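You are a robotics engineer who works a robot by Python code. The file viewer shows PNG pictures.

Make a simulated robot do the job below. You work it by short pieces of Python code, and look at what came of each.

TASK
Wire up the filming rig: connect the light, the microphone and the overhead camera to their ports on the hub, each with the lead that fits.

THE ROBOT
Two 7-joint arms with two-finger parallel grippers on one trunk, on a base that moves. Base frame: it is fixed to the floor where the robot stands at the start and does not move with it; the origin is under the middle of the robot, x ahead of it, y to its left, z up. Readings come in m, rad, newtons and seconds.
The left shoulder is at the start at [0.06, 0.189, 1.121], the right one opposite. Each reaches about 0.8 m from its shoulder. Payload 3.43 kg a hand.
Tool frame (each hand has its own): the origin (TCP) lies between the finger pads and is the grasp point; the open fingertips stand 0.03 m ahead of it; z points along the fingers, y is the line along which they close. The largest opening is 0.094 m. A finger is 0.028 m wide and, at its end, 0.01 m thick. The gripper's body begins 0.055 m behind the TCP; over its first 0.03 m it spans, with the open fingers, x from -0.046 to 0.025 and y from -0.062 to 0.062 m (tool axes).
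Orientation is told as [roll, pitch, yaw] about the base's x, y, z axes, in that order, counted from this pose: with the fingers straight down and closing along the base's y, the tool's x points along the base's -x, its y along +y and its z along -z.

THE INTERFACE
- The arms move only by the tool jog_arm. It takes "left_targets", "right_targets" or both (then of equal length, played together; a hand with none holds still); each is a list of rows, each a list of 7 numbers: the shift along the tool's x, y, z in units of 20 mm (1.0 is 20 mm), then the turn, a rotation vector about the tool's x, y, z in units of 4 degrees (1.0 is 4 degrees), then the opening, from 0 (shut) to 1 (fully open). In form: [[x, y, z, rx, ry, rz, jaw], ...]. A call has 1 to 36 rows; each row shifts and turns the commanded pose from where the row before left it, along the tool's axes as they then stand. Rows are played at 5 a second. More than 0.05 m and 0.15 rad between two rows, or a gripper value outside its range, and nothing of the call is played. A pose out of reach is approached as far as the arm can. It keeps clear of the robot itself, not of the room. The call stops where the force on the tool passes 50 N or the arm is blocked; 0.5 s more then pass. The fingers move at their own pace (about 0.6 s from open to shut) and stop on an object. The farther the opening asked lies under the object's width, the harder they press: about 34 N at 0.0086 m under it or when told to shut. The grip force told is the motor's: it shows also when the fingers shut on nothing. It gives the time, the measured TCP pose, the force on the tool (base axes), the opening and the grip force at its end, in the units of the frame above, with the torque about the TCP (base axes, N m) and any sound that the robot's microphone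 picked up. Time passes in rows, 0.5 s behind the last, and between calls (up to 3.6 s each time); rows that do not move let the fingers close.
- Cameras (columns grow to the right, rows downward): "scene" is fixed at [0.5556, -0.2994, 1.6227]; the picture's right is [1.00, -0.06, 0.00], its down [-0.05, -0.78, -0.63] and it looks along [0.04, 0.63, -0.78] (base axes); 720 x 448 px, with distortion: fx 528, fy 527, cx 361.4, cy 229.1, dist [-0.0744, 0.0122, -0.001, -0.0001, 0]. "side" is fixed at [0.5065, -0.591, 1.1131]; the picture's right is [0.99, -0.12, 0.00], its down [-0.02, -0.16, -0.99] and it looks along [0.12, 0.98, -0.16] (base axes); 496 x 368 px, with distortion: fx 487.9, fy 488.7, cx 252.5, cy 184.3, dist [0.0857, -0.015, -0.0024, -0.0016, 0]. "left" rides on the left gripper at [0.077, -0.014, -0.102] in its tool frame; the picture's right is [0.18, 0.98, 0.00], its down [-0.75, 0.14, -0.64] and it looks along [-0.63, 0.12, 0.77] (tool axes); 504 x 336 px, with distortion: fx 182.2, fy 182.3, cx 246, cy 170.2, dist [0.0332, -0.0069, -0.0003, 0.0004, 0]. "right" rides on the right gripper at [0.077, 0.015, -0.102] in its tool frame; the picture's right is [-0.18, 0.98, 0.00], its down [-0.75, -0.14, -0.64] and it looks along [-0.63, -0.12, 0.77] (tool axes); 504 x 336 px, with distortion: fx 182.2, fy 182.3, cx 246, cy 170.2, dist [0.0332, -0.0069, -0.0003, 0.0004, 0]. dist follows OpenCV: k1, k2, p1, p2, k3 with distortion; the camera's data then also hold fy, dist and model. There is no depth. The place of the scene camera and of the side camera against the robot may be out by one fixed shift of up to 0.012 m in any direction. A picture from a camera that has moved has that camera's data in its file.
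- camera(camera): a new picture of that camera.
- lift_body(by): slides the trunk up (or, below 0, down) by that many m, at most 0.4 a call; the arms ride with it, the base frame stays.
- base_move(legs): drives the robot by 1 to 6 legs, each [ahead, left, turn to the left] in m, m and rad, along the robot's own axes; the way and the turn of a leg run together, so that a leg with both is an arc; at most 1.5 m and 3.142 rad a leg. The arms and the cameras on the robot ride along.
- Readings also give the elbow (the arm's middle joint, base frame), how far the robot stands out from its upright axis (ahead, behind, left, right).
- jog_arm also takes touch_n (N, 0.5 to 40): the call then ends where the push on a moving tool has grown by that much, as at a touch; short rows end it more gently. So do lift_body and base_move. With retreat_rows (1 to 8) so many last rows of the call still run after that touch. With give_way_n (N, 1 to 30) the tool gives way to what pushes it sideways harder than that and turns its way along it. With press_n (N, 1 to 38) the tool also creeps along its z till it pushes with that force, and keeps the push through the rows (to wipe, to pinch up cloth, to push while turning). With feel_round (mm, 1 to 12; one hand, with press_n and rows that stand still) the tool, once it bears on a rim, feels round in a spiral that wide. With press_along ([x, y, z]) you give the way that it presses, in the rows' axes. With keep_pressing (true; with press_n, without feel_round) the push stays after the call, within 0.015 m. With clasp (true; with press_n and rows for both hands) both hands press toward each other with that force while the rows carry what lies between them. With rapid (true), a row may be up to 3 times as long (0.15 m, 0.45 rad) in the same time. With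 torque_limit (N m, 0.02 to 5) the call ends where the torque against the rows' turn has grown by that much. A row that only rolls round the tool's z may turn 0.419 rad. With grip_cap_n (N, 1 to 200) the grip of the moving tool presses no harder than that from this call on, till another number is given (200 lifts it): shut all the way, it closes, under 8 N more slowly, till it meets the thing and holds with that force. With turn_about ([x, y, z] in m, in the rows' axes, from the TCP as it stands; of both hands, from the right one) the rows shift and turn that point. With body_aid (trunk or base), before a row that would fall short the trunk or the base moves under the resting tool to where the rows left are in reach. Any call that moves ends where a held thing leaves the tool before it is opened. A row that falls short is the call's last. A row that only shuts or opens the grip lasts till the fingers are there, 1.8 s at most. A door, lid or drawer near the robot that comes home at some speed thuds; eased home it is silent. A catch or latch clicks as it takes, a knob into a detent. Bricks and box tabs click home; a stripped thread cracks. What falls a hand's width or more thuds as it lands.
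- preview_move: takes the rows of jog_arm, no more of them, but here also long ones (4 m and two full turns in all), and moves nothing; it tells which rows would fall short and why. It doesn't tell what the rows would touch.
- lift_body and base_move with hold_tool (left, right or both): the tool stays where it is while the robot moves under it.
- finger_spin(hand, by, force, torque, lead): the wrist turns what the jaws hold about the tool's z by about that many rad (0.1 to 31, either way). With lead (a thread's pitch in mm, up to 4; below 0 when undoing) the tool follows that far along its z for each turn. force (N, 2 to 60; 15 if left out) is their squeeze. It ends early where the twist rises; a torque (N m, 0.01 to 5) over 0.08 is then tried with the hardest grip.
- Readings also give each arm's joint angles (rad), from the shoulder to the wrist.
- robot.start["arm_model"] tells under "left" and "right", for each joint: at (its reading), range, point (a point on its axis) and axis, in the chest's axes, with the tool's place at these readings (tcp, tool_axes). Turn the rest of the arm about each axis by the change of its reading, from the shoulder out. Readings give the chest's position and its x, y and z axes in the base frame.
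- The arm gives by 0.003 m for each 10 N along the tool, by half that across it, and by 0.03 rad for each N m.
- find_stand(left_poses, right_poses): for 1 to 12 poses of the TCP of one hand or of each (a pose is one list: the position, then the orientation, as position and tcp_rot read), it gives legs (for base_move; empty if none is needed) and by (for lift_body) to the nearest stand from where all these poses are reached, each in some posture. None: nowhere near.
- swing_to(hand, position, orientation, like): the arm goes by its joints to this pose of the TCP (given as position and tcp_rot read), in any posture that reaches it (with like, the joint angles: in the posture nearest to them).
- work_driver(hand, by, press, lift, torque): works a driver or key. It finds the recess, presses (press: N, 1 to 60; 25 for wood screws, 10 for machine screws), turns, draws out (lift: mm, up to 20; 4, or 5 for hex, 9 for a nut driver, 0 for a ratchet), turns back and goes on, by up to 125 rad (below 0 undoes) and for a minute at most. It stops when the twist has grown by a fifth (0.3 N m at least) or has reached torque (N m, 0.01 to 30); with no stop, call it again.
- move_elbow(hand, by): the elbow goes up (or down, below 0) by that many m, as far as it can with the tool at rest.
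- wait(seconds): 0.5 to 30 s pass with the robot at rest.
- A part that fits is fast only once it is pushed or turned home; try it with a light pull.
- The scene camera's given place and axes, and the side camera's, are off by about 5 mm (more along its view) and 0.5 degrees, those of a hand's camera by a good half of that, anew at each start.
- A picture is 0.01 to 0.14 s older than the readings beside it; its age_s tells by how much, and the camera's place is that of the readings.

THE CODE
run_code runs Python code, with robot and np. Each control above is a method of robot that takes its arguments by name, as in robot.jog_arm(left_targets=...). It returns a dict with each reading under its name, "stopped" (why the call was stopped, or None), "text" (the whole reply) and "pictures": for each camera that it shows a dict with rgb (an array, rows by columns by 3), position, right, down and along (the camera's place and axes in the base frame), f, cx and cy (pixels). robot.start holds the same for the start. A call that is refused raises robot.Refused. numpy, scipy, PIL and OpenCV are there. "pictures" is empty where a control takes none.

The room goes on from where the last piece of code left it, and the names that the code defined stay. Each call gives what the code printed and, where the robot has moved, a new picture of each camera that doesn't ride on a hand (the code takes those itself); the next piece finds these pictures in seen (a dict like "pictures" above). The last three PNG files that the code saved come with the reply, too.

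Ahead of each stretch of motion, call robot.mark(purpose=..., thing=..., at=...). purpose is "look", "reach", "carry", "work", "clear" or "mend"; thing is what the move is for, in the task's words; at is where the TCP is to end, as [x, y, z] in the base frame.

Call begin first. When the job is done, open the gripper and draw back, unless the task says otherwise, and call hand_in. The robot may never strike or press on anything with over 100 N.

Request:
begin()

```text
The code runs in /workdir/runs/start0.
time_s: 0.0
left_position: [0.2977, 0.3733, 1.0977]
left_tcp_rot: [0.0, -0.001, -0.001]
left_force: [-0.7, -0.2, -0.1]
left_torque: [0.02, -0.03, 0.01]
left_opening: 0.0939
left_grip_force: 0.0
left_joint angles: [0.66, -0.014, 0.18, 2.016, 0.0, 0.96, -0.66]
left_elbow: [0.1086, 0.2264, 1.4326]
right_position: [0.3487, -0.0178, 1.0688]
right_tcp_rot: [0.001, 0.0, 0.001]
right_force: [-0.4, -0.1, -0.7]
right_torque: [-0.02, -0.01, 0.0]
right_opening: 0.0938
right_grip_force: 0.0
right_joint angles: [-0.531, 0.093, 0.26, 1.895, 0.0, 0.894, 0.531]
right_elbow: [0.1478, -0.1367, 1.4118]
trunk travel left (down, up): [-0.693, 0.297]
robot x, y, heading: [-0.0003, 0.0021, 0.001]
stands out: [0.402, 0.23, 0.436, 0.278]
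chest position: [-0.0, 0.0015, 1.1216]
chest axes: [[1.0, 0.0, -0.0007], [0.0, 1.0, -0.0008], [0.0007, 0.0008, 1.0]]
at 0 s; pictures: scene, side
```

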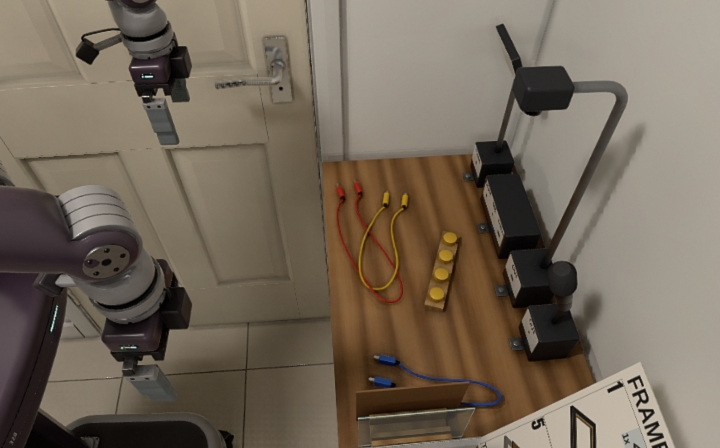

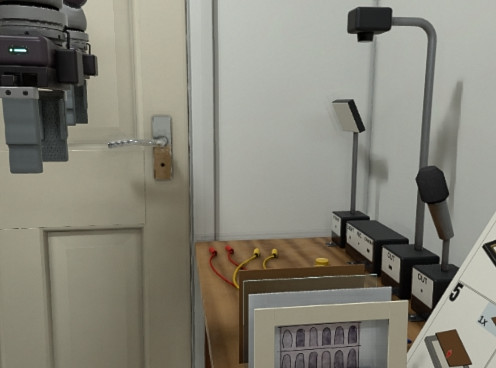

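```python
from PIL import Image
import cv2, json
print(robot.start.keys())
for k,v in robot.start.items():
    if k not in('pictures','text'): print(k, v)
P={}
for c in ['scene','side','left','right']:
    r=robot.camera(camera=c)
    p=r['pictures'][c]; P[c]=p
    print(c,{k:v for k,v in p.items() if k!='rgb'})
def save(p,name,box=None,s=2):
    a=p['rgb'] if isinstance(p,dict) else p
    if box is not None: a=a[box[1]:box[3],box[0]:box[2]]
    a=cv2.resize(np.ascontiguousarray(a),None,fx=s,fy=s,interpolation=cv2.INTER_CUBIC)
    Image.fromarray(a).save(name)
save(P['scene'],'a.png',(310,120,630,448),3.5)
save(P['side'],'b.png',(190,170,496,368),4)
save(np.vstack([P['left']['rgb'],P['right']['rgb']]),'c.png',None,2)
```

```text
dict_keys(['stopped', 'text', 'time_s', 'left_position', 'left_tcp_rot', 'left_force', 'left_torque', 'left_opening', 'left_grip_force', 'left_joint angles', 'left_elbow', 'right_position', 'right_tcp_rot', 'right_force', 'right_torque', 'right_opening', 'right_grip_force', 'right_joint angles', 'right_elbow', 'trunk travel left (down, up)', 'robot x, y, heading', 'stands out', 'chest position', 'chest axes', 'pictures', 'arm_model'])
stopped None
time_s 0.0
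left_position [0.2977, 0.3733, 1.0977]
left_tcp_rot [0.0, -0.001, -0.001]
left_force [-0.7, -0.2, -0.1]
left_torque [0.02, -0.03, 0.01]
left_opening 0.0939
left_grip_force 0.0
left_joint angles [0.66, -0.014, 0.18, 2.016, 0.0, 0.96, -0.66]
left_elbow [0.1086, 0.2264, 1.4326]
right_position [0.3487, -0.0178, 1.0688]
right_tcp_rot [0.001, 0.0, 0.001]
right_force [-0.4, -0.1, -0.7]
right_torque [-0.02, -0.01, 0.0]
right_opening 0.0938
right_grip_force 0.0
right_joint angles [-0.531, 0.093, 0.26, 1.895, 0.0, 0.894, 0.531]
right_elbow [0.1478, -0.1367, 1.4118]
trunk travel left (down, up) [-0.693, 0.297]
robot x, y, heading [-0.0003, 0.0021, 0.001]
stands out [0.402, 0.23, 0.436, 0.278]
chest position [-0.0, 0.0015, 1.1216]
chest axes [[1.0, 0.0, -0.0007], [0.0, 1.0, -0.0008], [0.0007, 0.0008, 1.0]]
arm_model {'left': {'at': [0.66026, -0.01361, 0.17942, 2.01568, 0.0, 0.96011, -0.66026], 'range': [[-2.25147, 2.25147], [-0.31416, 2.70526], [-0.45379, 1.65806], [0.03491, 2.56563], [-2.86234, 2.86234], [-2.00713, 0.95993], [-3.00197, 3.00197]], 'point': [[0.0593, 0.188, -0.0994], [0.0592, 0.1879, 0.0006], [0.0574, 0.1865, 0.1593], [0.105, 0.2234, 0.3103], [0.1767, 0.2791, 0.2891], [0.2958, 0.3716, 0.1838], [0.2958, 0.3716, 0.1138]], 'axis': [[-0.0007, -0.0008, 1.0], [-0.6133, 0.7899, 0.0002], [-0.6133, 0.7899, 0.0002], [-0.6133, 0.7899, 0.0002], [-0.6475, -0.5029, 0.5726], [-0.6133, 0.7899, 0.0002], [-0.0008, -0.0008, 1.0]], 'slides': [False, False, False, False, False, False, False], 'tcp': [0.296, 0.3718, -0.0212], 'tool_axes': [[-1.0, 0.0, -0.0008], [0.0, 1.0, 0.0008], [0.0008, 0.0008, -1.0]]}, 'right': {'at': [-0.53058, 0.0932, 0.26023, 1.89543, 0.0, 0.89274, 0.53058], 'range': [[-2.25147, 2.25147], [-0.31416, 2.70526], [-0.45379, 1.65806], [0.03491, 2.56563], [-2.86234, 2.86234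], [-2.00713, 0.95993], [-3.00197, 3.00197]], 'point': [[0.0593, -0.1897, -0.0997], [0.0592, -0.1897, 0.0003], [0.0718, -0.1824, 0.1584], [0.1472, -0.1383, 0.2954], [0.2241, -0.0931, 0.2682], [0.3477, -0.0205, 0.153], [0.3478, -0.0205, 0.083]], 'axis': [[0.0007, 0.0008, -1.0], [-0.506, 0.8626, 0.0003], [-0.506, 0.8626, 0.0003], [-0.506, 0.8626, 0.0003], [0.6722, 0.3946, -0.6264], [-0.506, 0.8625, 0.0003], [0.0007, 0.0008, -1.0]], 'slides': [False, False, False, False, False, False, False], 'tcp': [0.3479, -0.0204, -0.052], 'tool_axes': [[-1.0, 0.0, -0.0007], [0.0, 1.0, 0.0008], [0.0007, 0.0008, -1.0]]}}
scene {'position': array([ 0.5556, -0.2994,  1.6227]), 'right': array([ 0.9981, -0.0618,  0.    ]), 'down': array([-0.048 , -0.7757, -0.6293]), 'along': array([ 0.0389,  0.6281, -0.7771]), 'f': 528.0, 'cx': 361.4, 'cy': 229.1, 'fy': 527.0, 'dist': array([-0.0744,  0.0122, -0.001 , -0.0001,  0.    ]), 'model': 'radial', 'age_s': 0.057}
side {'position': array([ 0.5065, -0.591 ,  1.1131]), 'right': array([ 0.9922, -0.1247,  0.    ]), 'down': array([-0.0201, -0.1602, -0.9869]), 'along': array([ 0.1231,  0.9792, -0.1615]), 'f': 487.9, 'cx': 252.5, 'cy': 184.3, 'fy': 488.7, 'dist': array([ 0.0857, -0.015 , -0.0024, -0.0016,  0.    ]), 'model': 'radial', 'age_s': 0.089}
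left {'position': array([0.2198, 0.3586, 1.1994]), 'right': array([-1.823e-01,  9.832e-01, -4.000e-04]), 'down': array([0.7533, 0.14  , 0.6426]), 'along': array([ 0.6318,  0.1168, -0.7662]), 'f': 182.2, 'cx': 246.0, 'cy': 170.2, 'fy': 182.3, 'dist': array([ 0.0332, -0.0069, -0.0003,  0.0004,  0.    ]), 'model': 'radial', 'age_s': 0.049}
right {'position': array([ 0.2718, -0.003 ,  1.1703]), 'right': array([ 0.1848,  0.9828, -0.0014]), 'down': array([ 0.7542, -0.1409,  0.6414]), 'along': array([ 0.6302, -0.1196, -0.7673]), 'f': 182.2, 'cx': 246.0, 'cy': 170.2, 'fy': 182.3, 'dist': array([ 0.0332, -0.0069, -0.0003,  0.0004,  0.    ]), 'model': 'radial', 'age_s': 0.046}
at 0 s; pictures: a.png, b.png, c.png
```

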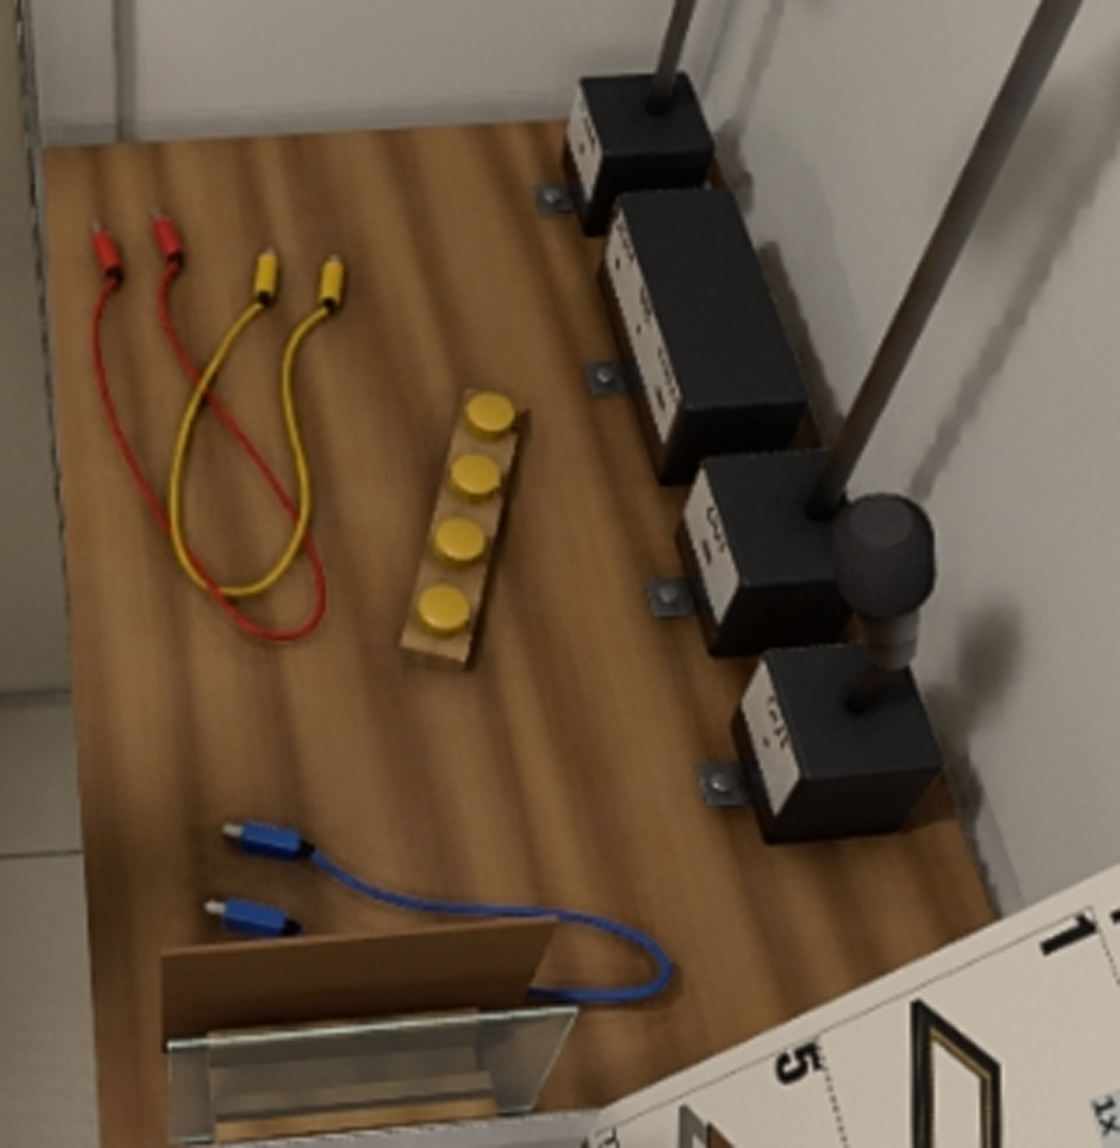

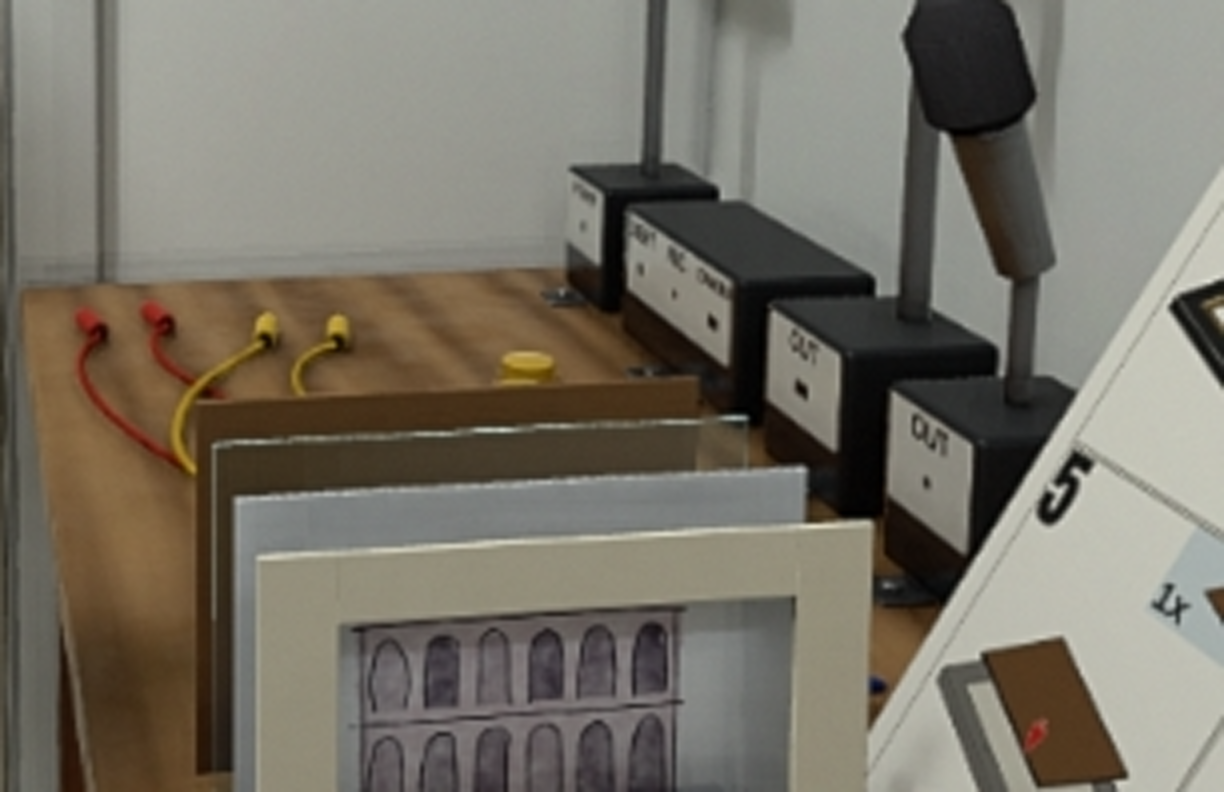

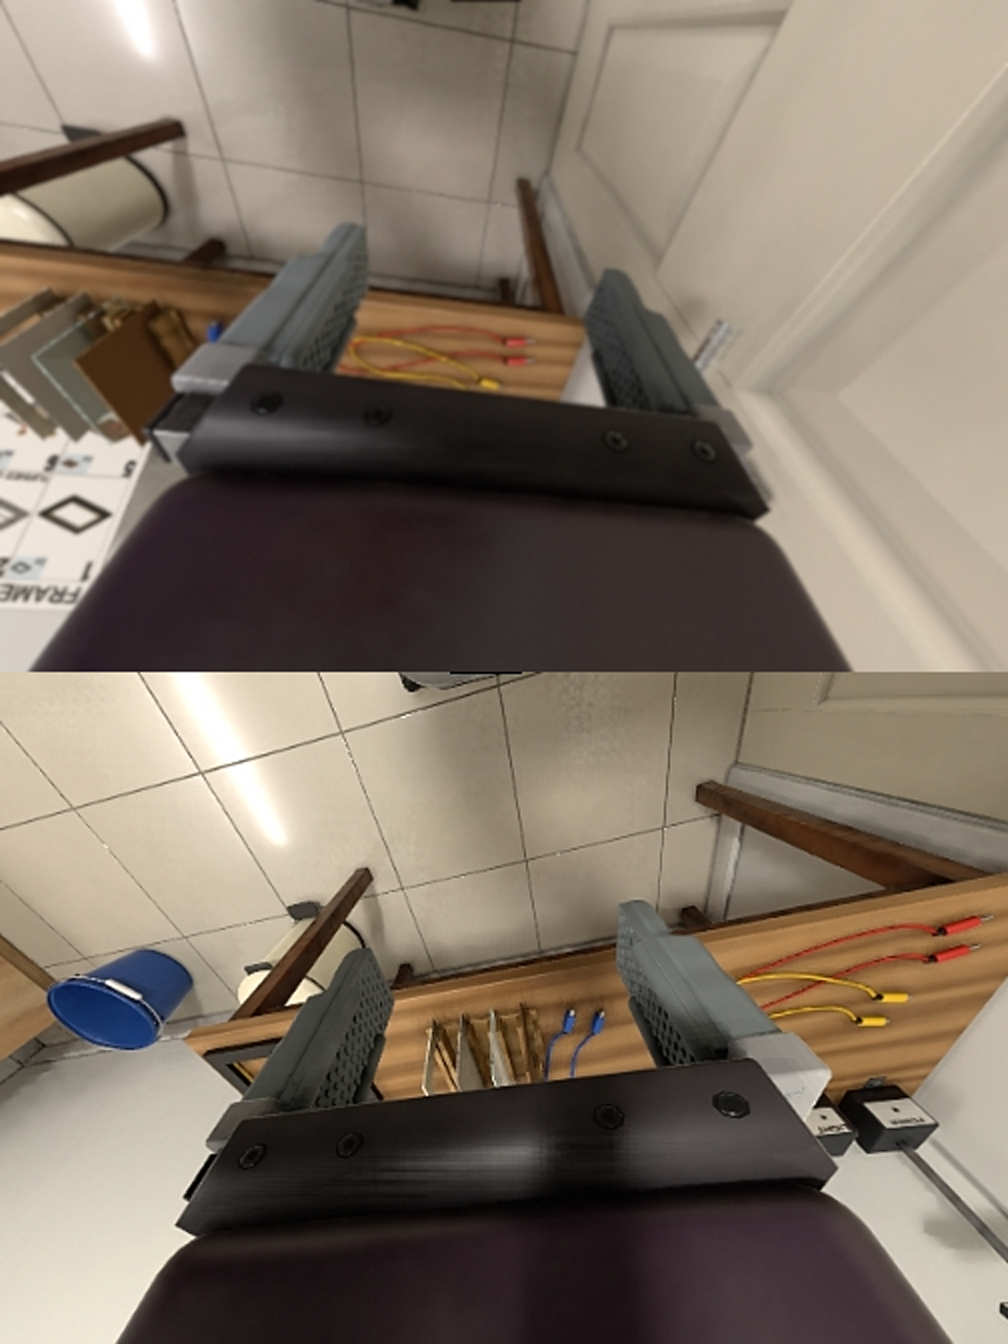

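```python
from scipy.spatial.transform import Rotation as Rot
def Kd(p): return np.array([[p['f'],0,p['cx']],[0,p['fy'],p['cy']],[0,0,1.]]), np.array(p['dist'],float)
def Rc(p):
    M=np.array([p['right'],p['down'],p['along']],float).T
    U,_,Vt=np.linalg.svd(M); return U@Vt
def ray(p,uv):
    K,d=Kd(p)
    xy=cv2.undistortPointsIter(np.array([[uv]],float),K,d,None,None,(3,50,1e-9))[0,0]
    v=Rc(p)@np.array([xy[0],xy[1],1.]); return np.array(p['position'],float), v/np.linalg.norm(v)
def proj(p,X):
    K,d=Kd(p); X=np.atleast_2d(np.array(X,float))
    Xc=(X-p['position'])@Rc(p)
    uv=cv2.projectPoints(Xc,np.zeros(3),np.zeros(3),K,d)[0][:,0]
    return uv if len(uv)>1 else uv[0]
def onz(p,uv,z):
    o,v=ray(p,uv); return o+v*(z-o[2])/v[2]
def onplane(p,uv,p0,n):
    o,v=ray(p,uv); return o+v*np.dot(np.array(p0)-o,n)/np.dot(v,n)
def tri(*obs):
    A=np.zeros((3,3));b=np.zeros(3);rs=[]
    for p,uv in obs:
        o,v=ray(p,uv);M=np.eye(3)-np.outer(v,v);A+=M;b+=M@o;rs.append((o,M))
    X=np.linalg.solve(A,b)
    return X,[round(float(np.linalg.norm(M@(X-o)))*1000,1) for o,M in rs]
np.set_printoptions(precision=4,suppress=True)
def sc(u,v): return (310+(u+.5)/3.5-.5,120+(v+.5)/3.5-.5)
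def sd(u,v): return (190+(u+.5)/4-.5,170+(v+.5)/4-.5)
def rt(u,v): return ((u+.5)/2-.5,(v-672+.5)/2-.5)
S,D,R0,L0=P['scene'],P['side'],P['right'],P['left']
pts={'red1':((106,250),(91,323),(963,925)),'red2':((167,236),(157,317),(953,953)),'y1':((266,272),(266,327),(895,997)),'y2':((332,281),(338,328),(874,1021)),
'lightport':((582,148),(583,226),(899,1116)),'hubL':((618,265),(640,269),None),'hubM':((639,329),(674,294),None),'hubC':((660,400),(712,322),None),'camport':((707,552),(801,389),None),'micport':((767,743),(927,482),None),
'blue1':((268,840),None,(599,1022)),'blue2':((252,917),None,(569,1022)),'tablecorner':((46,150),(22,291),None),'boardTL':((162,951),(196,402),None),'boardTR':((556,919),(697,378),None),'knob':((490,408),(527,360),None)}
for k,(a,b,c) in pts.items():
    o=[(S,sc(*a))]
    if b:o.append((D,sd(*b)))
    if c:o.append((R0,rt(*c)))
    print(k,*tri(*o), tri(*o[:2])[0])
print('camhead',tri((S,(543,88)),(D,(369,20))))
print('light',tri((S,(508,45)),(D,(349,115))))
print('mic',tri((S,(563,277)),(D,(432,184))))
save(S,'a.png',(325,170,425,230),10)
save(S,'b.png',(355,340,435,400),10)
save(R0,'c.png',(400,100,504,260),7)
```

```text
red1 [0.5549 0.4751 0.7896] [5.9, 5.7, 5.3] [0.5538 0.4877 0.7843]
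red2 [0.593  0.4856 0.7889] [5.7, 5.8, 5.0] [0.5923 0.4984 0.7832]
y1 [0.6508 0.4503 0.7912] [5.4, 5.4, 4.5] [0.651  0.4615 0.7862]
y2 [0.6898 0.4413 0.7919] [4.7, 5.2, 3.5] [0.6902 0.4506 0.7875]
lightport [0.8492 0.5053 0.8341] [3.8, 9.1, 5.8] [0.8521 0.5201 0.8239]
hubL [0.8537 0.4199 0.8247] [4.1, 4.1] [0.8537 0.4199 0.8247]
hubM [0.8554 0.3699 0.8248] [3.9, 3.9] [0.8554 0.3699 0.8248]
hubC [0.856  0.3172 0.8256] [3.5, 3.5] [0.856  0.3172 0.8256]
camport [0.8588 0.2158 0.8253] [2.8, 2.8] [0.8588 0.2158 0.8253]
micport [0.8622 0.1039 0.8257] [2.3, 2.3] [0.8622 0.1039 0.8257]
blue1 [0.6204 0.0796 0.7988] [2.0, 2.0] [0.6204 0.0796 0.7988]
blue2 [0.609  0.0393 0.8032] [2.0, 2.0] [0.609  0.0393 0.8032]
tablecorner [0.5166 0.5884 0.7757] [4.9, 4.9] [0.5166 0.5884 0.7757]
boardTL [ 0.5636 -0.0153  0.9112] [1.9, 1.9] [ 0.5636 -0.0153  0.9112]
boardTR [ 0.7239 -0.0124  0.9116] [1.3, 1.3] [ 0.7239 -0.0124  0.9116]
knob [0.7665 0.3343 0.8036] [3.3, 3.3] [0.7665 0.3343 0.8036]
camhead (array([0.8005, 0.2093, 1.2456]), [3.7, 3.7])
light (array([0.8826, 0.5565, 1.0868]), [1.1, 1.1])
mic (array([0.8695, 0.1028, 0.9936]), [2.6, 2.6])
at 0 s; pictures: a.png, b.png, c.png
```

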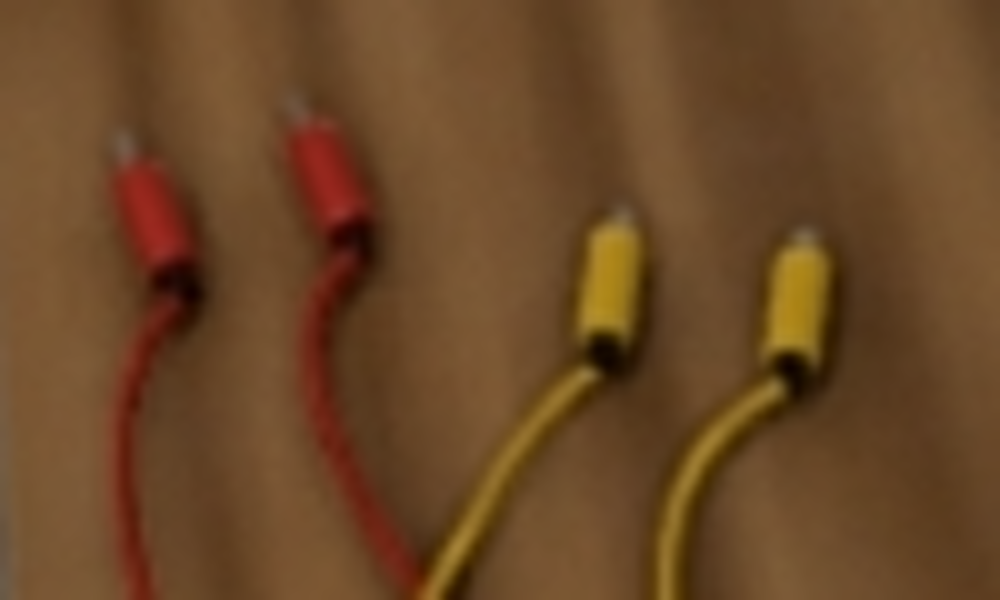

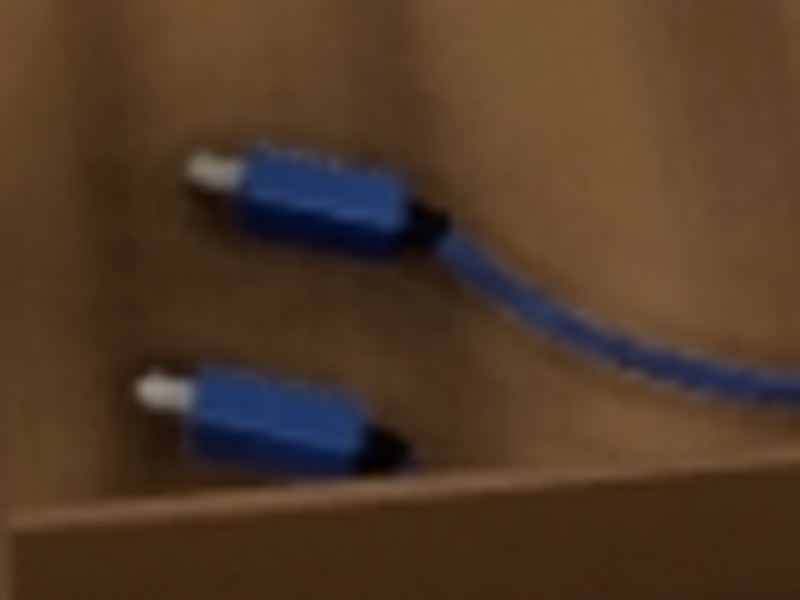

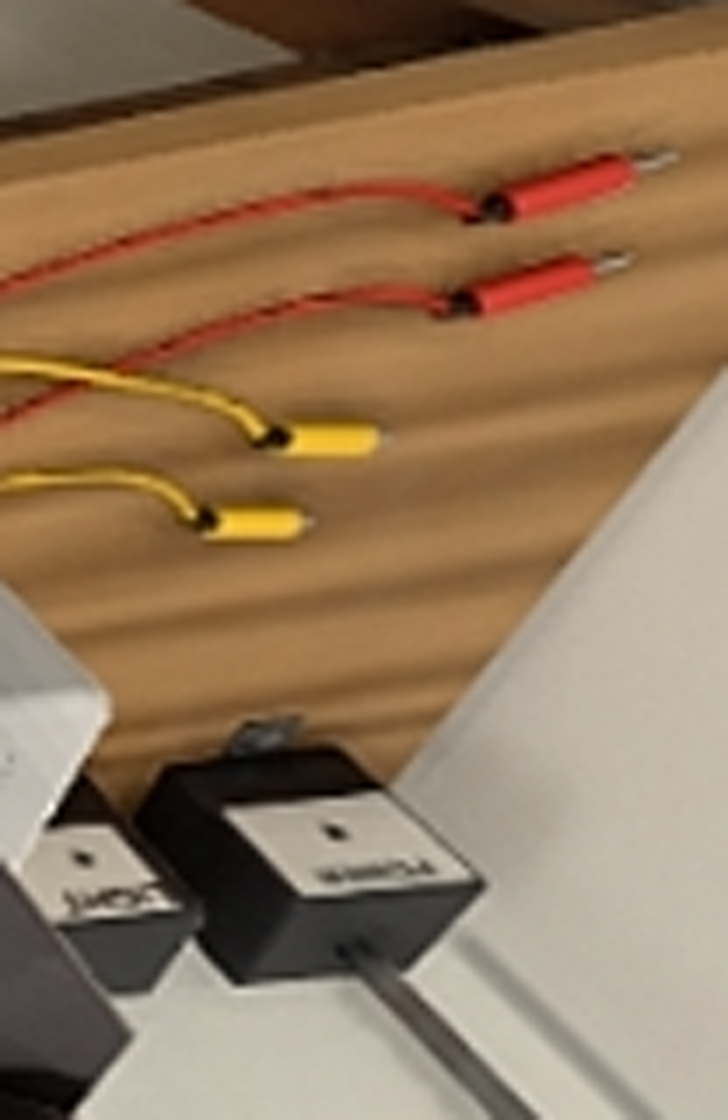

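```python
zt=0.787
def s1(u,v): return (325+(u+.5)/10-.5,170+(v+.5)/10-.5)
def s2(u,v): return (355+(u+.5)/10-.5,340+(v+.5)/10-.5)
for k,f,a in [('red1',s1,[(120,135),(135,172),(175,275)]),('red2',s1,[(290,98),(310,130),(348,225)]),('y1',s1,[(622,210),(617,232),(605,345)]),('y2',s1,[(806,232),(802,255),(792,365)]),('b1',s2,[(188,166),(245,180),(405,215)]),('b2',s2,[(135,388),(195,400),(362,440)])]:
    X=[onz(S,f(*q),zt+.007) for q in a]; d=X[0]-X[2]
    print(k,X,np.degrees(np.arctan2(d[1],d[0])))
print('handle tip',tri((S,(217,84)),(D,(109,146))),'root',tri((S,(278,78)),(D,(162,142))))
print('table',[onz(S,sc(*q),zt) for q in [(46,150),(560,120),(100,1140),(945,780)]])
print('pole cam',tri((S,sc(824,512)),(D,sd(913,318))),'mic pole',tri((S,sc(858,704)),(D,sd(1018,402))),'light pole',tri((S,sc(659,106)),(D,sd(652,176))))
print('hub top corners',tri((S,sc(621,195)),(D,sd(627,205))),tri((S,sc(686,412)),(D,sd(737,283))),tri((S,sc(806,398)),(D,sd(873,277))))
print('strip',[onz(S,sc(*q),zt+.012) for q in [(467,390),(523,397),(467,660),(402,647)]])
print('base front',onz(R0,rt(450,688),0.1),onz(L0,(215,3),0.1), onz(L0,(215,3),0.0),onz(L0,(215,3),0.25))
print('wall floor',onz(R0,rt(735,765),0.0),onz(R0,rt(700,795),0.0),onz(R0,rt(365,872),0.0))
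for nm,pp in [('blue',[(310,850),(350,882),(420,905),(500,912),(580,918),(640,940),(668,970),(645,993),(600,998),(535,995),(298,928)]),('yel',[(262,303),(215,365),(185,440),(175,520),(195,575),(235,595),(280,570),(303,510),(295,430),(292,360),(328,310)]),('red',[(112,280),(97,330),(110,410),(150,500),(200,580),(250,630),(290,638),(322,600),(305,530),(255,450),(200,380),(165,310),(175,265)])]:
    X=np.array([onz(S,sc(*q),zt+.003) for q in pp]); print(nm,np.linalg.norm(np.diff(X,axis=0),axis=1).sum()); print(X[:,:2].round(3).tolist())
AM=robot.start['arm_model']
def fk(h,q,chest):
    m=AM[h];R=np.eye(3);t=np.zeros(3);pts=[]
    for i in range(7):
        p=np.array(m['point'][i]);a=np.array(m['axis'][i]);a=a/np.linalg.norm(a)
        pts.append(R@p+t+chest)
        Ri=Rot.from_rotvec(a*(q[i]-m['at'][i])).as_matrix()
        t=t+R@(p-Ri@p);R=R@Ri
    return R@np.array(m['tcp'])+t+chest, R@np.array(m['tool_axes']).T, np.array(pts)
R00=np.diag([-1.,1,-1])
def rpy2R(r): return Rot.from_euler('xyz',r).as_matrix()@R00
def R2rpy(R): return Rot.from_matrix(R@R00.T).as_euler('xyz')
def Ryl(yaw,lean,roll=0): # degrees; lean>0: fingers point along the heading; roll about heading
    return Rot.from_euler('z',yaw,degrees=True).as_matrix()@Rot.from_euler('x',roll,degrees=True).as_matrix()@Rot.from_euler('y',-lean,degrees=True).as_matrix()@R00
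from scipy.optimize import least_squares
def ik(h,p,R,chest,q0=None):
    m=AM[h];rg=np.array(m['range']);q0=np.array(m['at'] if q0 is None else q0,float)
    q0=np.clip(q0,rg[:,0]+1e-3,rg[:,1]-1e-3)
    def f(q):
        a,b,_=fk(h,q,chest)
        return np.r_[(a-p)*10,Rot.from_matrix(b@R.T).as_rotvec()*2,0.003*(q-q0)]
    s=least_squares(f,q0,bounds=(rg[:,0],rg[:,1]),max_nfev=100)
    e=f(s.x);return s.x,np.linalg.norm(e[:3])*100,np.degrees(np.linalg.norm(e[3:6])/2)
print(Ryl(0,30))
```

```text
red1 [array([0.5511, 0.5025, 0.794 ]), array([0.554 , 0.4912, 0.794 ]), array([0.5615, 0.4605, 0.794 ])] 103.8342939746911
red2 [array([0.5886, 0.5115, 0.794 ]), array([0.5924, 0.5015, 0.794 ]), array([0.599 , 0.4727, 0.794 ])] 105.04752963631752
y1 [array([0.658 , 0.4735, 0.794 ]), array([0.6563, 0.4672, 0.794 ]), array([0.6509, 0.435 , 0.794 ])] 79.48117338765532
y2 [array([0.6968, 0.4647, 0.794 ]), array([0.6951, 0.4581, 0.794 ]), array([0.6895, 0.427 , 0.794 ])] 79.06642645322347
b1 [array([0.6001, 0.0917, 0.794 ]), array([0.6096, 0.0885, 0.794 ]), array([0.636 , 0.0804, 0.794 ])] 162.50968971587102
b2 [array([0.5884, 0.0524, 0.794 ]), array([0.5981, 0.0497, 0.794 ]), array([0.625, 0.041, 0.794])] 162.68031968171093
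handle tip (array([0.3258, 0.5676, 1.0166]), [4.6, 4.6]) root (array([0.4446, 0.5655, 1.0255]), [4.6, 4.6])
table [array([0.5219, 0.5761, 0.787 ]), array([0.8613, 0.5843, 0.787 ]), array([ 0.5351, -0.0516,  0.787 ]), array([0.9647, 0.0954, 0.787 ])]
pole cam (array([0.9113, 0.2163, 0.8564]), [4.4, 4.4]) mic pole (array([0.8989, 0.1057, 0.8562]), [2.7, 2.7]) light pole (array([0.896 , 0.5251, 0.8524]), [5.1, 5.1])
hub top corners (array([0.8556, 0.4489, 0.8539]), [4.8, 4.8]) (array([0.8565, 0.2861, 0.8544]), [4.1, 4.1]) (array([0.9255, 0.2918, 0.8536]), [2.7, 2.7])
strip [array([0.7599, 0.3511, 0.799 ]), array([0.7912, 0.344 , 0.799 ]), array([0.7319, 0.1744, 0.799 ]), array([0.6996, 0.1843, 0.799 ])]
base front [ 0.2327 -0.0911  0.1   ] [0.2093 0.2173 0.1   ] [0.2083 0.2045 0.    ] [0.2107 0.2366 0.25  ]
wall floor [0.5167 0.597  0.    ] [0.5699 0.5204 0.    ] [ 0.592  -0.4731  0.    ]
blue 0.36416079326640405
[[0.641, 0.079], [0.659, 0.062], [0.691, 0.048], [0.728, 0.042], [0.766, 0.036], [0.792, 0.023], [0.802, 0.008], [0.789, -0.003], [0.767, -0.003], [0.738, 0.0], [0.632, 0.04]]
yel 0.4553054541887321
[[0.65, 0.433], [0.618, 0.386], [0.597, 0.332], [0.588, 0.277], [0.596, 0.241], [0.617, 0.227], [0.642, 0.241], [0.659, 0.28], [0.66, 0.335], [0.663, 0.387], [0.689, 0.425]]
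red 0.5806795984567112
[[0.56, 0.457], [0.55, 0.417], [0.555, 0.356], [0.575, 0.292], [0.599, 0.238], [0.623, 0.205], [0.643, 0.199], [0.663, 0.221], [0.658, 0.266], [0.636, 0.323], [0.608, 0.375], [0.591, 0.431], [0.599, 0.467]]
[[-0.866  0.     0.5  ]
 [ 0.     1.     0.   ]
 [-0.5    0.    -0.866]]
at 0 s; pictures: none, as the robot has not moved
```

```python
def tcp_for(pt,R,ahead=0.022): return np.array(pt)-R[:,2]*ahead
poses={}
for k,pt,yaw,lean in [('y2',(.692,.442,.794),79,30),('y1',(.654,.451,.794),79,30),('r1',(.558,.476,.794),104,30),('r2',(.596,.487,.794),105,30),
  ('hubL',(.835,.41,.83),0,30),('light',(.832,.507,.83),0,30),('hubM',(.835,.36,.83),0,30),('mic',(.842,.10,.83),0,30),
  ('b1',(.623,.084,.794),162.5,15),('b2',(.611,.045,.794),162.5,15),('hubC',(.837,.31,.83),0,15),('cam',(.84,.21,.83),0,15)]:
    R=Ryl(yaw,lean);poses[k]=(tcp_for(pt,R),R)
for ch in [(0.22,0.0,1.12),(0.24,0.08,1.12),(0.24,0.08,1.2),(0.24,0.18,1.12),(0.24,0.18,1.2)]:
    print(ch)
    for k,(p,R) in poses.items():
        for h in (['left','right'] if k in('b1','b2','hubC','cam') else ['left']):
            q0=np.array(AM[h]['at']);
            yaw=np.arctan2(-R[0,1],R[1,1])
            q0[0]=0;q0[6]=yaw*(1 if h=='left' else -1)
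            q,e1,e2=ik(h,p,R,np.array(ch),q0)
            print('  ',k,h,q.round(2),round(e1,1),round(e2,1))
```

```text
(0.22, 0.0, 1.12)
   y2 left [ 0.35  0.69  0.85  1.12 -1.19  0.48  2.11] 0.0 0.0
   y1 left [ 0.41  0.5   1.11  1.07 -1.26  0.45  2.14] 0.0 0.0
   r1 left [ 0.53  0.48  1.03  1.3  -1.27  0.53  2.48] 0.0 0.0
   r2 left [ 0.5   0.69  0.75  1.32 -1.16  0.56  2.4 ] 0.0 0.0
   hubL left [ 0.47  0.9   0.57  0.93  0.71  0.35 -1.09] 0.0 0.0
   light left [ 0.63  1.22  0.16  0.87  0.62  0.53 -1.11] 0.0 0.0
   hubM left [ 0.37  0.77  0.75  0.9   0.7   0.29 -1.  ] 0.0 0.0
   mic left [-0.19  1.13 -0.14  1.64  1.51 -0.1  -1.34] 0.0 0.0
   b1 left [-0.26  1.14 -0.21  1.87  0.08  0.6   3.  ] 2.0 3.7
   b1 right [-0.57  1.01  0.26  1.29  0.29  0.78 -2.49] 0.0 0.0
   b2 left [-0.35  1.14 -0.21  1.88  0.16  0.59  3.  ] 3.2 5.3
   b2 right [-0.51  0.91  0.34  1.41  0.3   0.69 -2.58] 0.0 0.0
   hubC left [ 0.24  1.07  0.15  1.15  0.13  0.52 -0.34] 0.0 0.0
   hubC right [-0.78  1.71 -0.22  0.34 -0.21  0.85  0.86] 64.8 15.8
   cam left [ 0.04  1.03  0.17  1.21  0.03  0.47 -0.07] 0.0 0.0
   cam right [-0.67  1.68 -0.22  0.39 -0.19  0.96  0.74] 26.8 7.6
(0.24, 0.08, 1.12)
   y2 left [ 0.17  0.52  1.03  1.18 -1.21  0.52  2.32] 0.0 0.0
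   y1 left [ 0.21  0.33  1.29  1.14 -1.28  0.5   2.35] 0.0 0.0
   r1 left [ 0.33  0.28  1.26  1.36 -1.24  0.55  2.66] 0.0 0.0
   r2 left [ 0.32  0.49  0.99  1.38 -1.17  0.57  2.61] 0.0 0.0
   hubL left [ 0.32  1.08 -0.07  1.67 -1.38 -0.16  1.09] 0.0 0.0
   light left [ 0.52  0.82  0.69  0.9   0.77  0.36 -1.2 ] 0.0 0.0
   hubM left [ 0.21  1.02 -0.01  1.7  -0.9  -0.14  0.71] 0.0 0.0
   mic left [-0.37  1.12 -0.09  1.6   1.72 -0.18 -1.4 ] 0.0 0.0
   b1 left [-0.43  1.14 -0.21  1.86  0.25  0.59  3.  ] 5.0 7.1
   b1 right [-0.43  0.83  0.4   1.5   0.3   0.63 -2.66] 0.0 0.0
   b2 left [-0.51  1.15 -0.21  1.85  0.33  0.58  3.  ] 7.2 8.8
   b2 right [-0.36  0.76  0.46  1.58  0.3   0.57 -2.75] 0.0 0.0
   hubC left [ 0.09  0.95  0.23  1.31  0.06  0.39 -0.14] 0.0 0.0
   hubC right [-0.72  1.66 -0.22  0.42 -0.2   0.96  0.79] 23.7 7.1
   cam left [-0.12  0.96  0.22  1.29 -0.08  0.41  0.19] 0.0 0.0
   cam right [-0.59  1.45 -0.06  0.64 -0.18  0.91  0.68] 0.0 0.0
(0.24, 0.08, 1.2)
   y2 left [ 0.17  0.78  1.09  0.93 -1.31  0.51  2.43] 0.0 0.0
   y1 left [ 0.21  0.61  1.36  0.86 -1.4   0.49  2.49] 0.0 0.0
   r1 left [ 0.33  0.56  1.34  1.08 -1.37  0.53  2.81] 0.0 0.0
   r2 left [ 0.32  0.74  1.06  1.13 -1.28  0.55  2.73] 0.0 0.0
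   hubL left [ 0.32  1.24  0.03  1.48 -0.94 -0.2   0.65] 0.0 0.0
   light left [ 0.52  1.37 -0.08  1.33 -1.79 -0.26  1.34] 0.0 0.0
   hubM left [ 0.21  1.15  0.18  1.46 -0.58 -0.2   0.38] 0.0 0.0
   mic left [-0.37  1.31 -0.05  1.45  1.27 -0.19 -0.94] 0.0 0.0
   b1 left [-0.44  1.37 -0.21  1.72  0.26  0.5   3.  ] 4.1 6.0
   b1 right [-0.43  1.07  0.4   1.35  0.34  0.54 -2.72] 0.0 0.0
   b2 left [-0.52  1.37 -0.21  1.71  0.35  0.5   3.  ] 6.1 7.5
   b2 right [-0.36  1.    0.48  1.43  0.35  0.47 -2.81] 0.0 0.0
   hubC left [ 0.09  1.16  0.23  1.2   0.08  0.3  -0.16] 0.0 0.0
   hubC right [-0.72  1.83 -0.22  0.34 -0.21  0.85  0.81] 34.5 8.4
   cam left [-0.12  1.17  0.22  1.17 -0.1   0.32  0.21] 0.0 0.0
   cam right [-0.59  1.83 -0.22  0.35 -0.17  0.96  0.67] 2.1 0.6
(0.24, 0.18, 1.12)
   y2 left [-0.1   0.57  0.93  1.29 -1.09  0.6   2.47] 0.0 0.0
   y1 left [-0.09  0.38  1.18  1.28 -1.16  0.57  2.54] 0.0 0.0
   r1 left [-0.01  0.28  1.21  1.48 -1.06  0.59  2.83] 0.0 0.0
   r2 left [ 0.03  0.47  0.97  1.48 -1.02  0.61  2.76] 0.0 0.0
   hubL left [ 0.1   0.92  0.17  1.63 -0.45 -0.11  0.36] 0.0 0.0
   light left [ 0.32  1.06 -0.06  1.68 -1.3  -0.16  1.02] 0.0 0.0
   hubM left [-0.02  0.81  0.38  1.51  0.11 -0.08 -0.09] 0.0 0.0
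   mic left [-0.56  0.97  0.46  0.94 -0.73  0.41  1.18] 0.0 0.0
   b1 left [-0.59  1.21 -0.21  1.68  0.4   0.66  3.  ] 12.1 12.7
   b1 right [-0.2   0.75  0.47  1.6   0.23  0.57 -2.85] 0.0 0.0
   b2 left [-0.66  1.22 -0.21  1.65  0.47  0.65  3.  ] 15.6 14.8
   b2 right [-0.1   0.7   0.51  1.65  0.2   0.52 -2.93] 0.0 0.0
   hubC left [-0.12  0.95  0.23  1.3  -0.08  0.4   0.19] 0.0 0.0
   hubC right [-0.59  1.42 -0.05  0.67 -0.19  0.89  0.69] 0.0 0.0
   cam left [-0.32  1.04  0.17  1.18 -0.17  0.5   0.45] 0.0 0.0
   cam right [-0.43  1.12  0.15  1.03 -0.19  0.61  0.57] 0.0 0.0
(0.24, 0.18, 1.2)
   y2 left [-0.1   0.82  0.98  1.05 -1.18  0.57  2.58] 0.0 0.0
   y1 left [-0.09  0.64  1.25  1.   -1.26  0.55  2.66] 0.0 0.0
   r1 left [-0.01  0.55  1.31  1.18 -1.16  0.55  2.96] 0.0 0.0
   r2 left [ 0.03  0.72  1.06  1.22 -1.11  0.57  2.88] 0.0 0.0
   hubL left [ 0.1   1.07  0.34  1.4  -0.27 -0.19  0.18] 0.0 0.0
   light left [ 0.32  1.23  0.06  1.49 -0.89 -0.2   0.6 ] 0.0 0.0
   hubM left [-0.02  1.03  0.4   1.36  0.05 -0.18 -0.03] 0.0 0.0
   mic left [-0.56  1.43 -0.09  1.18  2.12 -0.32 -1.65] 0.0 0.0
   b1 left [-0.6   1.42 -0.21  1.54  0.41  0.58  3.  ] 11.1 11.3
   b1 right [-0.2   0.98  0.49  1.44  0.28  0.47 -2.9 ] 0.0 0.0
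   b2 left [-0.67  1.43 -0.21  1.51  0.49  0.58  3.  ] 14.5 13.4
   b2 right [-0.1   0.94  0.54  1.49  0.25  0.42 -2.98] 0.0 0.0
   hubC left [-0.12  1.16  0.23  1.19 -0.1   0.31  0.21] 0.0 0.0
   hubC right [-0.59  1.82 -0.21  0.36 -0.18  0.96  0.67] 0.8 0.2
   cam left [-0.32  1.25  0.16  1.06 -0.2   0.42  0.49] 0.0 0.0
   cam right [-0.43  1.34  0.13  0.9  -0.21  0.54  0.59] 0.0 0.0
at 0 s; pictures: none, as the robot has not moved
```

```python
save(D,'a.png',(0,0,130,190),6)
save(S,'b.png',(60,0,220,160),6)
save(D,'c.png',(320,80,496,330),4.5)
pR=np.array(robot.start['right_position']);pL=np.array(robot.start['left_position'])
for u,v in [(8,172),(42,172),(4,98),(40,98),(82,55),(82,83),(55,38),(52,85)]:
    print((u,v),onplane(D,(u,v),pR+[0,-0.03,0],[0,1,0])-pR)
for u,v in [(417,176),(420,200),(430,166),(445,180),(447,198),(440,238),(453,236)]:
    print('mic',onplane(D,(u,v),[0,.103,0],[0,1,0]))
for u,v in [(348,12),(348,32),(358,41),(372,41),(391,30)]:
    print('camhead',onplane(D,(u,v),[0,.21,0],[0,1,0]))
```

```text
(8, 172) [-0.031  -0.03   -0.0273]
(42, 172) [ 0.0019 -0.03   -0.0278]
(4, 98) [-0.0283 -0.03    0.0483]
(40, 98) [ 0.0057 -0.03    0.0489]
(82, 55) [ 0.0495 -0.03    0.0926]
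(82, 83) [ 0.0476 -0.03    0.0647]
(55, 38) [ 0.0247 -0.03    0.1084]
(52, 85) [ 0.0182 -0.03    0.0621]
mic [0.8426 0.103  1.006 ]
mic [0.8495 0.103  0.9692]
mic [0.8619 0.103  1.0207]
mic [0.8867 0.103  0.999 ]
mic [0.8917 0.103  0.9712]
mic [0.8846 0.103  0.9089]
mic [0.9052 0.103  0.9114]
camhead [0.7615 0.21   1.2567]
camhead [0.7628 0.21   1.2265]
camhead [0.7801 0.21   1.2128]
camhead [0.8036 0.21   1.2129]
camhead [0.8345 0.21   1.23  ]
at 0 s; pictures: a.png, b.png, c.png
```

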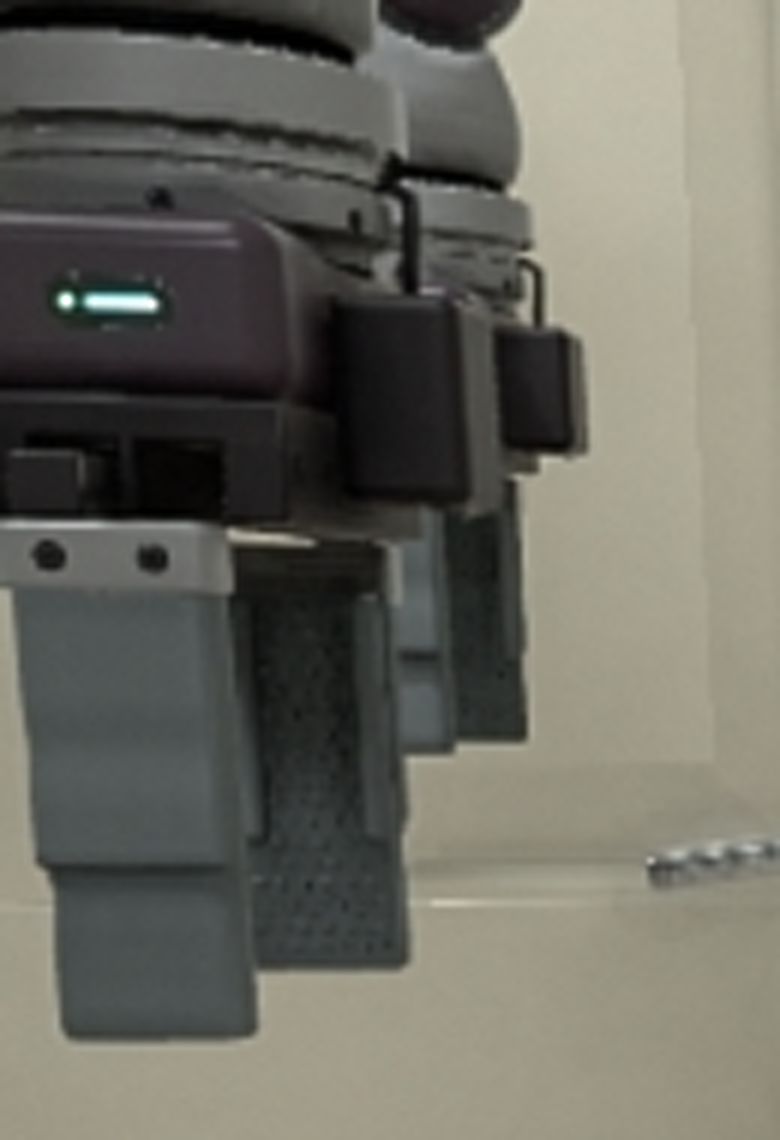

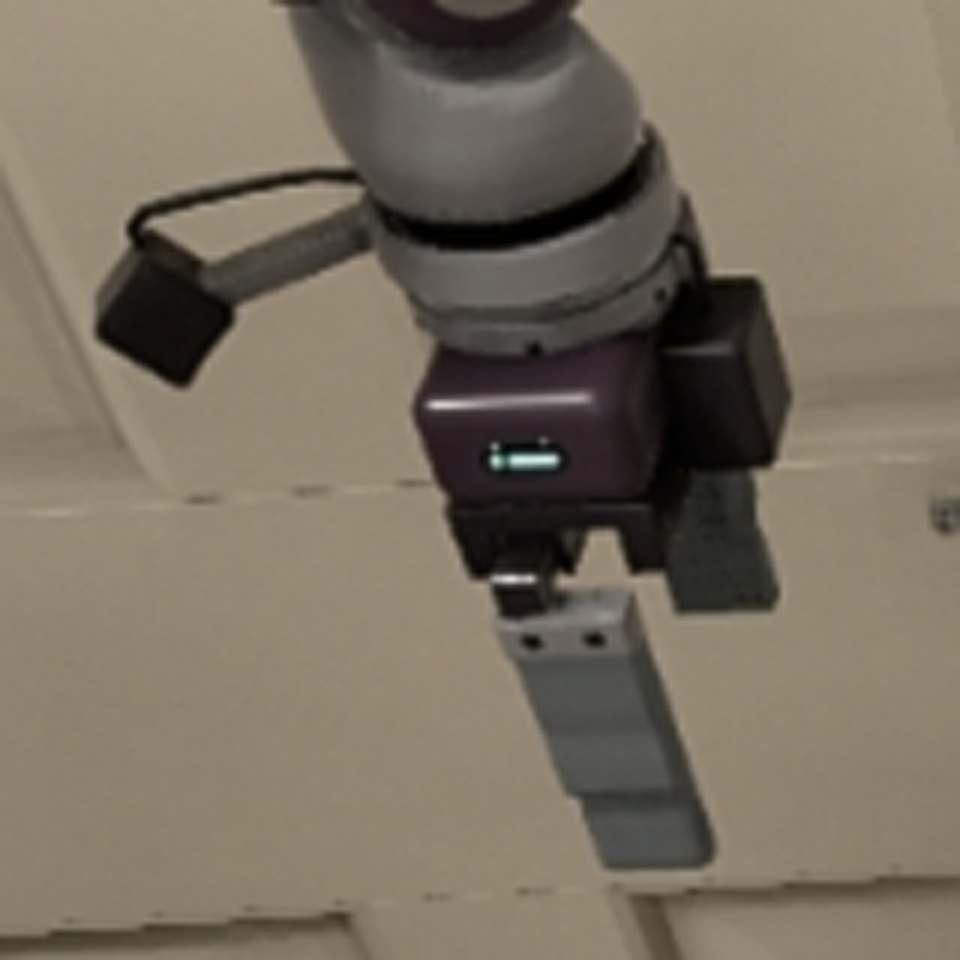

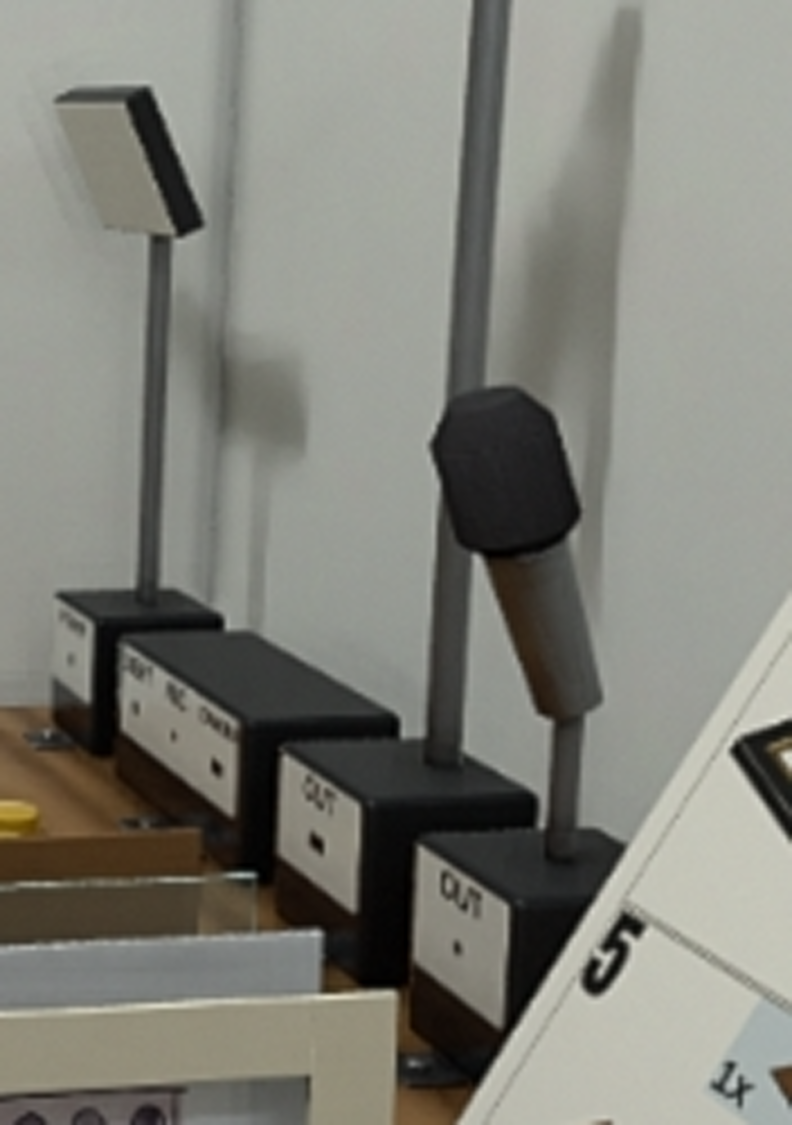

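```python
from scipy.interpolate import CubicSpline, PchipInterpolator
from scipy.spatial.transform import RotationSpline
ST=dict(robot.start)
def upd(r,show=True,hands=('left','right')):
    global ST
    ST.update({k:v for k,v in r.items() if k not in('pictures','text')})
    if show:
        print('t',r.get('time_s'),'stopped',r.get('stopped'))
        for h in hands:
            if h+'_position' in r:
                print(h,np.array(r[h+'_position']),'ylr',ylr(rpy2R(r[h+'_tcp_rot'])).round(2),'F',r[h+'_force'],'T',r[h+'_torque'],'open',r[h+'_opening'],r[h+'_grip_force'],'q',r[h+'_joint angles'])
        ex=[l for l in r['text'].split('\n') if not l.startswith(('left_','right_','time_s','chest axes','trunk travel','stands out'))]
        print(' | '.join(ex))
    return r
def ylr(R):
    a=Rot.from_matrix(R@R00.T).as_euler('ZXY',degrees=True); return np.array([a[0],-a[2],a[1]])
def cur(h): return np.array(ST[h+'_position'],float), rpy2R(ST[h+'_tcp_rot'])
JAW={'left':1.0,'right':1.0}
def torows(p,R,seq):
    rows=[]
    for p2,R2,j in seq:
        rows.append([*(R.T@(p2-p)/0.02),*(np.degrees(Rot.from_matrix(R.T@R2).as_rotvec())/4),float(np.clip(j,0,1))]);p,R=p2,R2
    return [[float(x) for x in r] for r in rows]
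def path(h,wps,v=0.035,w=0.11,n=None,start=None):
    """wps: (pos,(yaw,lean,roll),jaw); smooth curve, eased"""
    p0,R0_=cur(h) if start is None else start
    a0=ylr(R0_)
    a0[0]+=360*round((wps[0][1][0]-a0[0])/360) if abs(wps[0][1][0]-a0[0])>200 else 0
    Y=np.array([np.r_[p0,a0,JAW[h]]]+[np.r_[p,(list(a)+[0])[:3],j] for p,a,j in wps])
    d=np.maximum(np.linalg.norm(np.diff(Y[:,:3],axis=0),axis=1)/v,np.radians(np.linalg.norm(np.diff(Y[:,3:6],axis=0),axis=1))/w)
    d=np.maximum(d,0.5);s=np.r_[0,np.cumsum(d)]
    f=PchipInterpolator(s,Y)
    if n is None: n=int(np.ceil(s[-1]))+3
    while True:
        sp=np.minimum(1,np.minimum(np.arange(1,n+1),np.arange(n,0,-1))/3.);u=np.cumsum(sp)/sp.sum()*s[-1]
        seq=[(y[:3],Ryl(*y[3:6]),y[6]) for y in f(u)]
        rows=torows(p0,R0_,seq);A=np.array(rows)
        if np.linalg.norm(A[:,:3],axis=1).max()<2.45 and np.linalg.norm(A[:,3:6],axis=1).max()<2.12: return rows
        n+=1
def go(h,wps,v=0.035,w=0.11,n=None,hold=0,**kw):
    rows=path(h,wps,v,w,n); rows+= [[0,0,0,0,0,0,rows[-1][6]]]*hold
    r=robot.jog_arm(**{h+'_targets':rows},**kw); JAW[h]=rows[-1][6]
    return upd(r,hands=(h,))
def prev(h,wps,**k):
    rows=path(h,wps,**k); print(len(rows),robot.preview_move(**{h+'_targets':rows})['text'])
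def cam(c):
    r=robot.camera(camera=c); return r['pictures'][c]
rr=path('right',[((0.365,-0.09,1.0),(162,20),0.45)],w=0.125)
rl=path('left',[((0.28,0.25,1.07),(0,0),1.0)],n=len(rr))
print(len(rr),len(rl))
print(robot.preview_move(left_targets=rl,right_targets=rr)['text'])
```

```text
26 26
every row is in reach
at 0 s; pictures: scene, side
```

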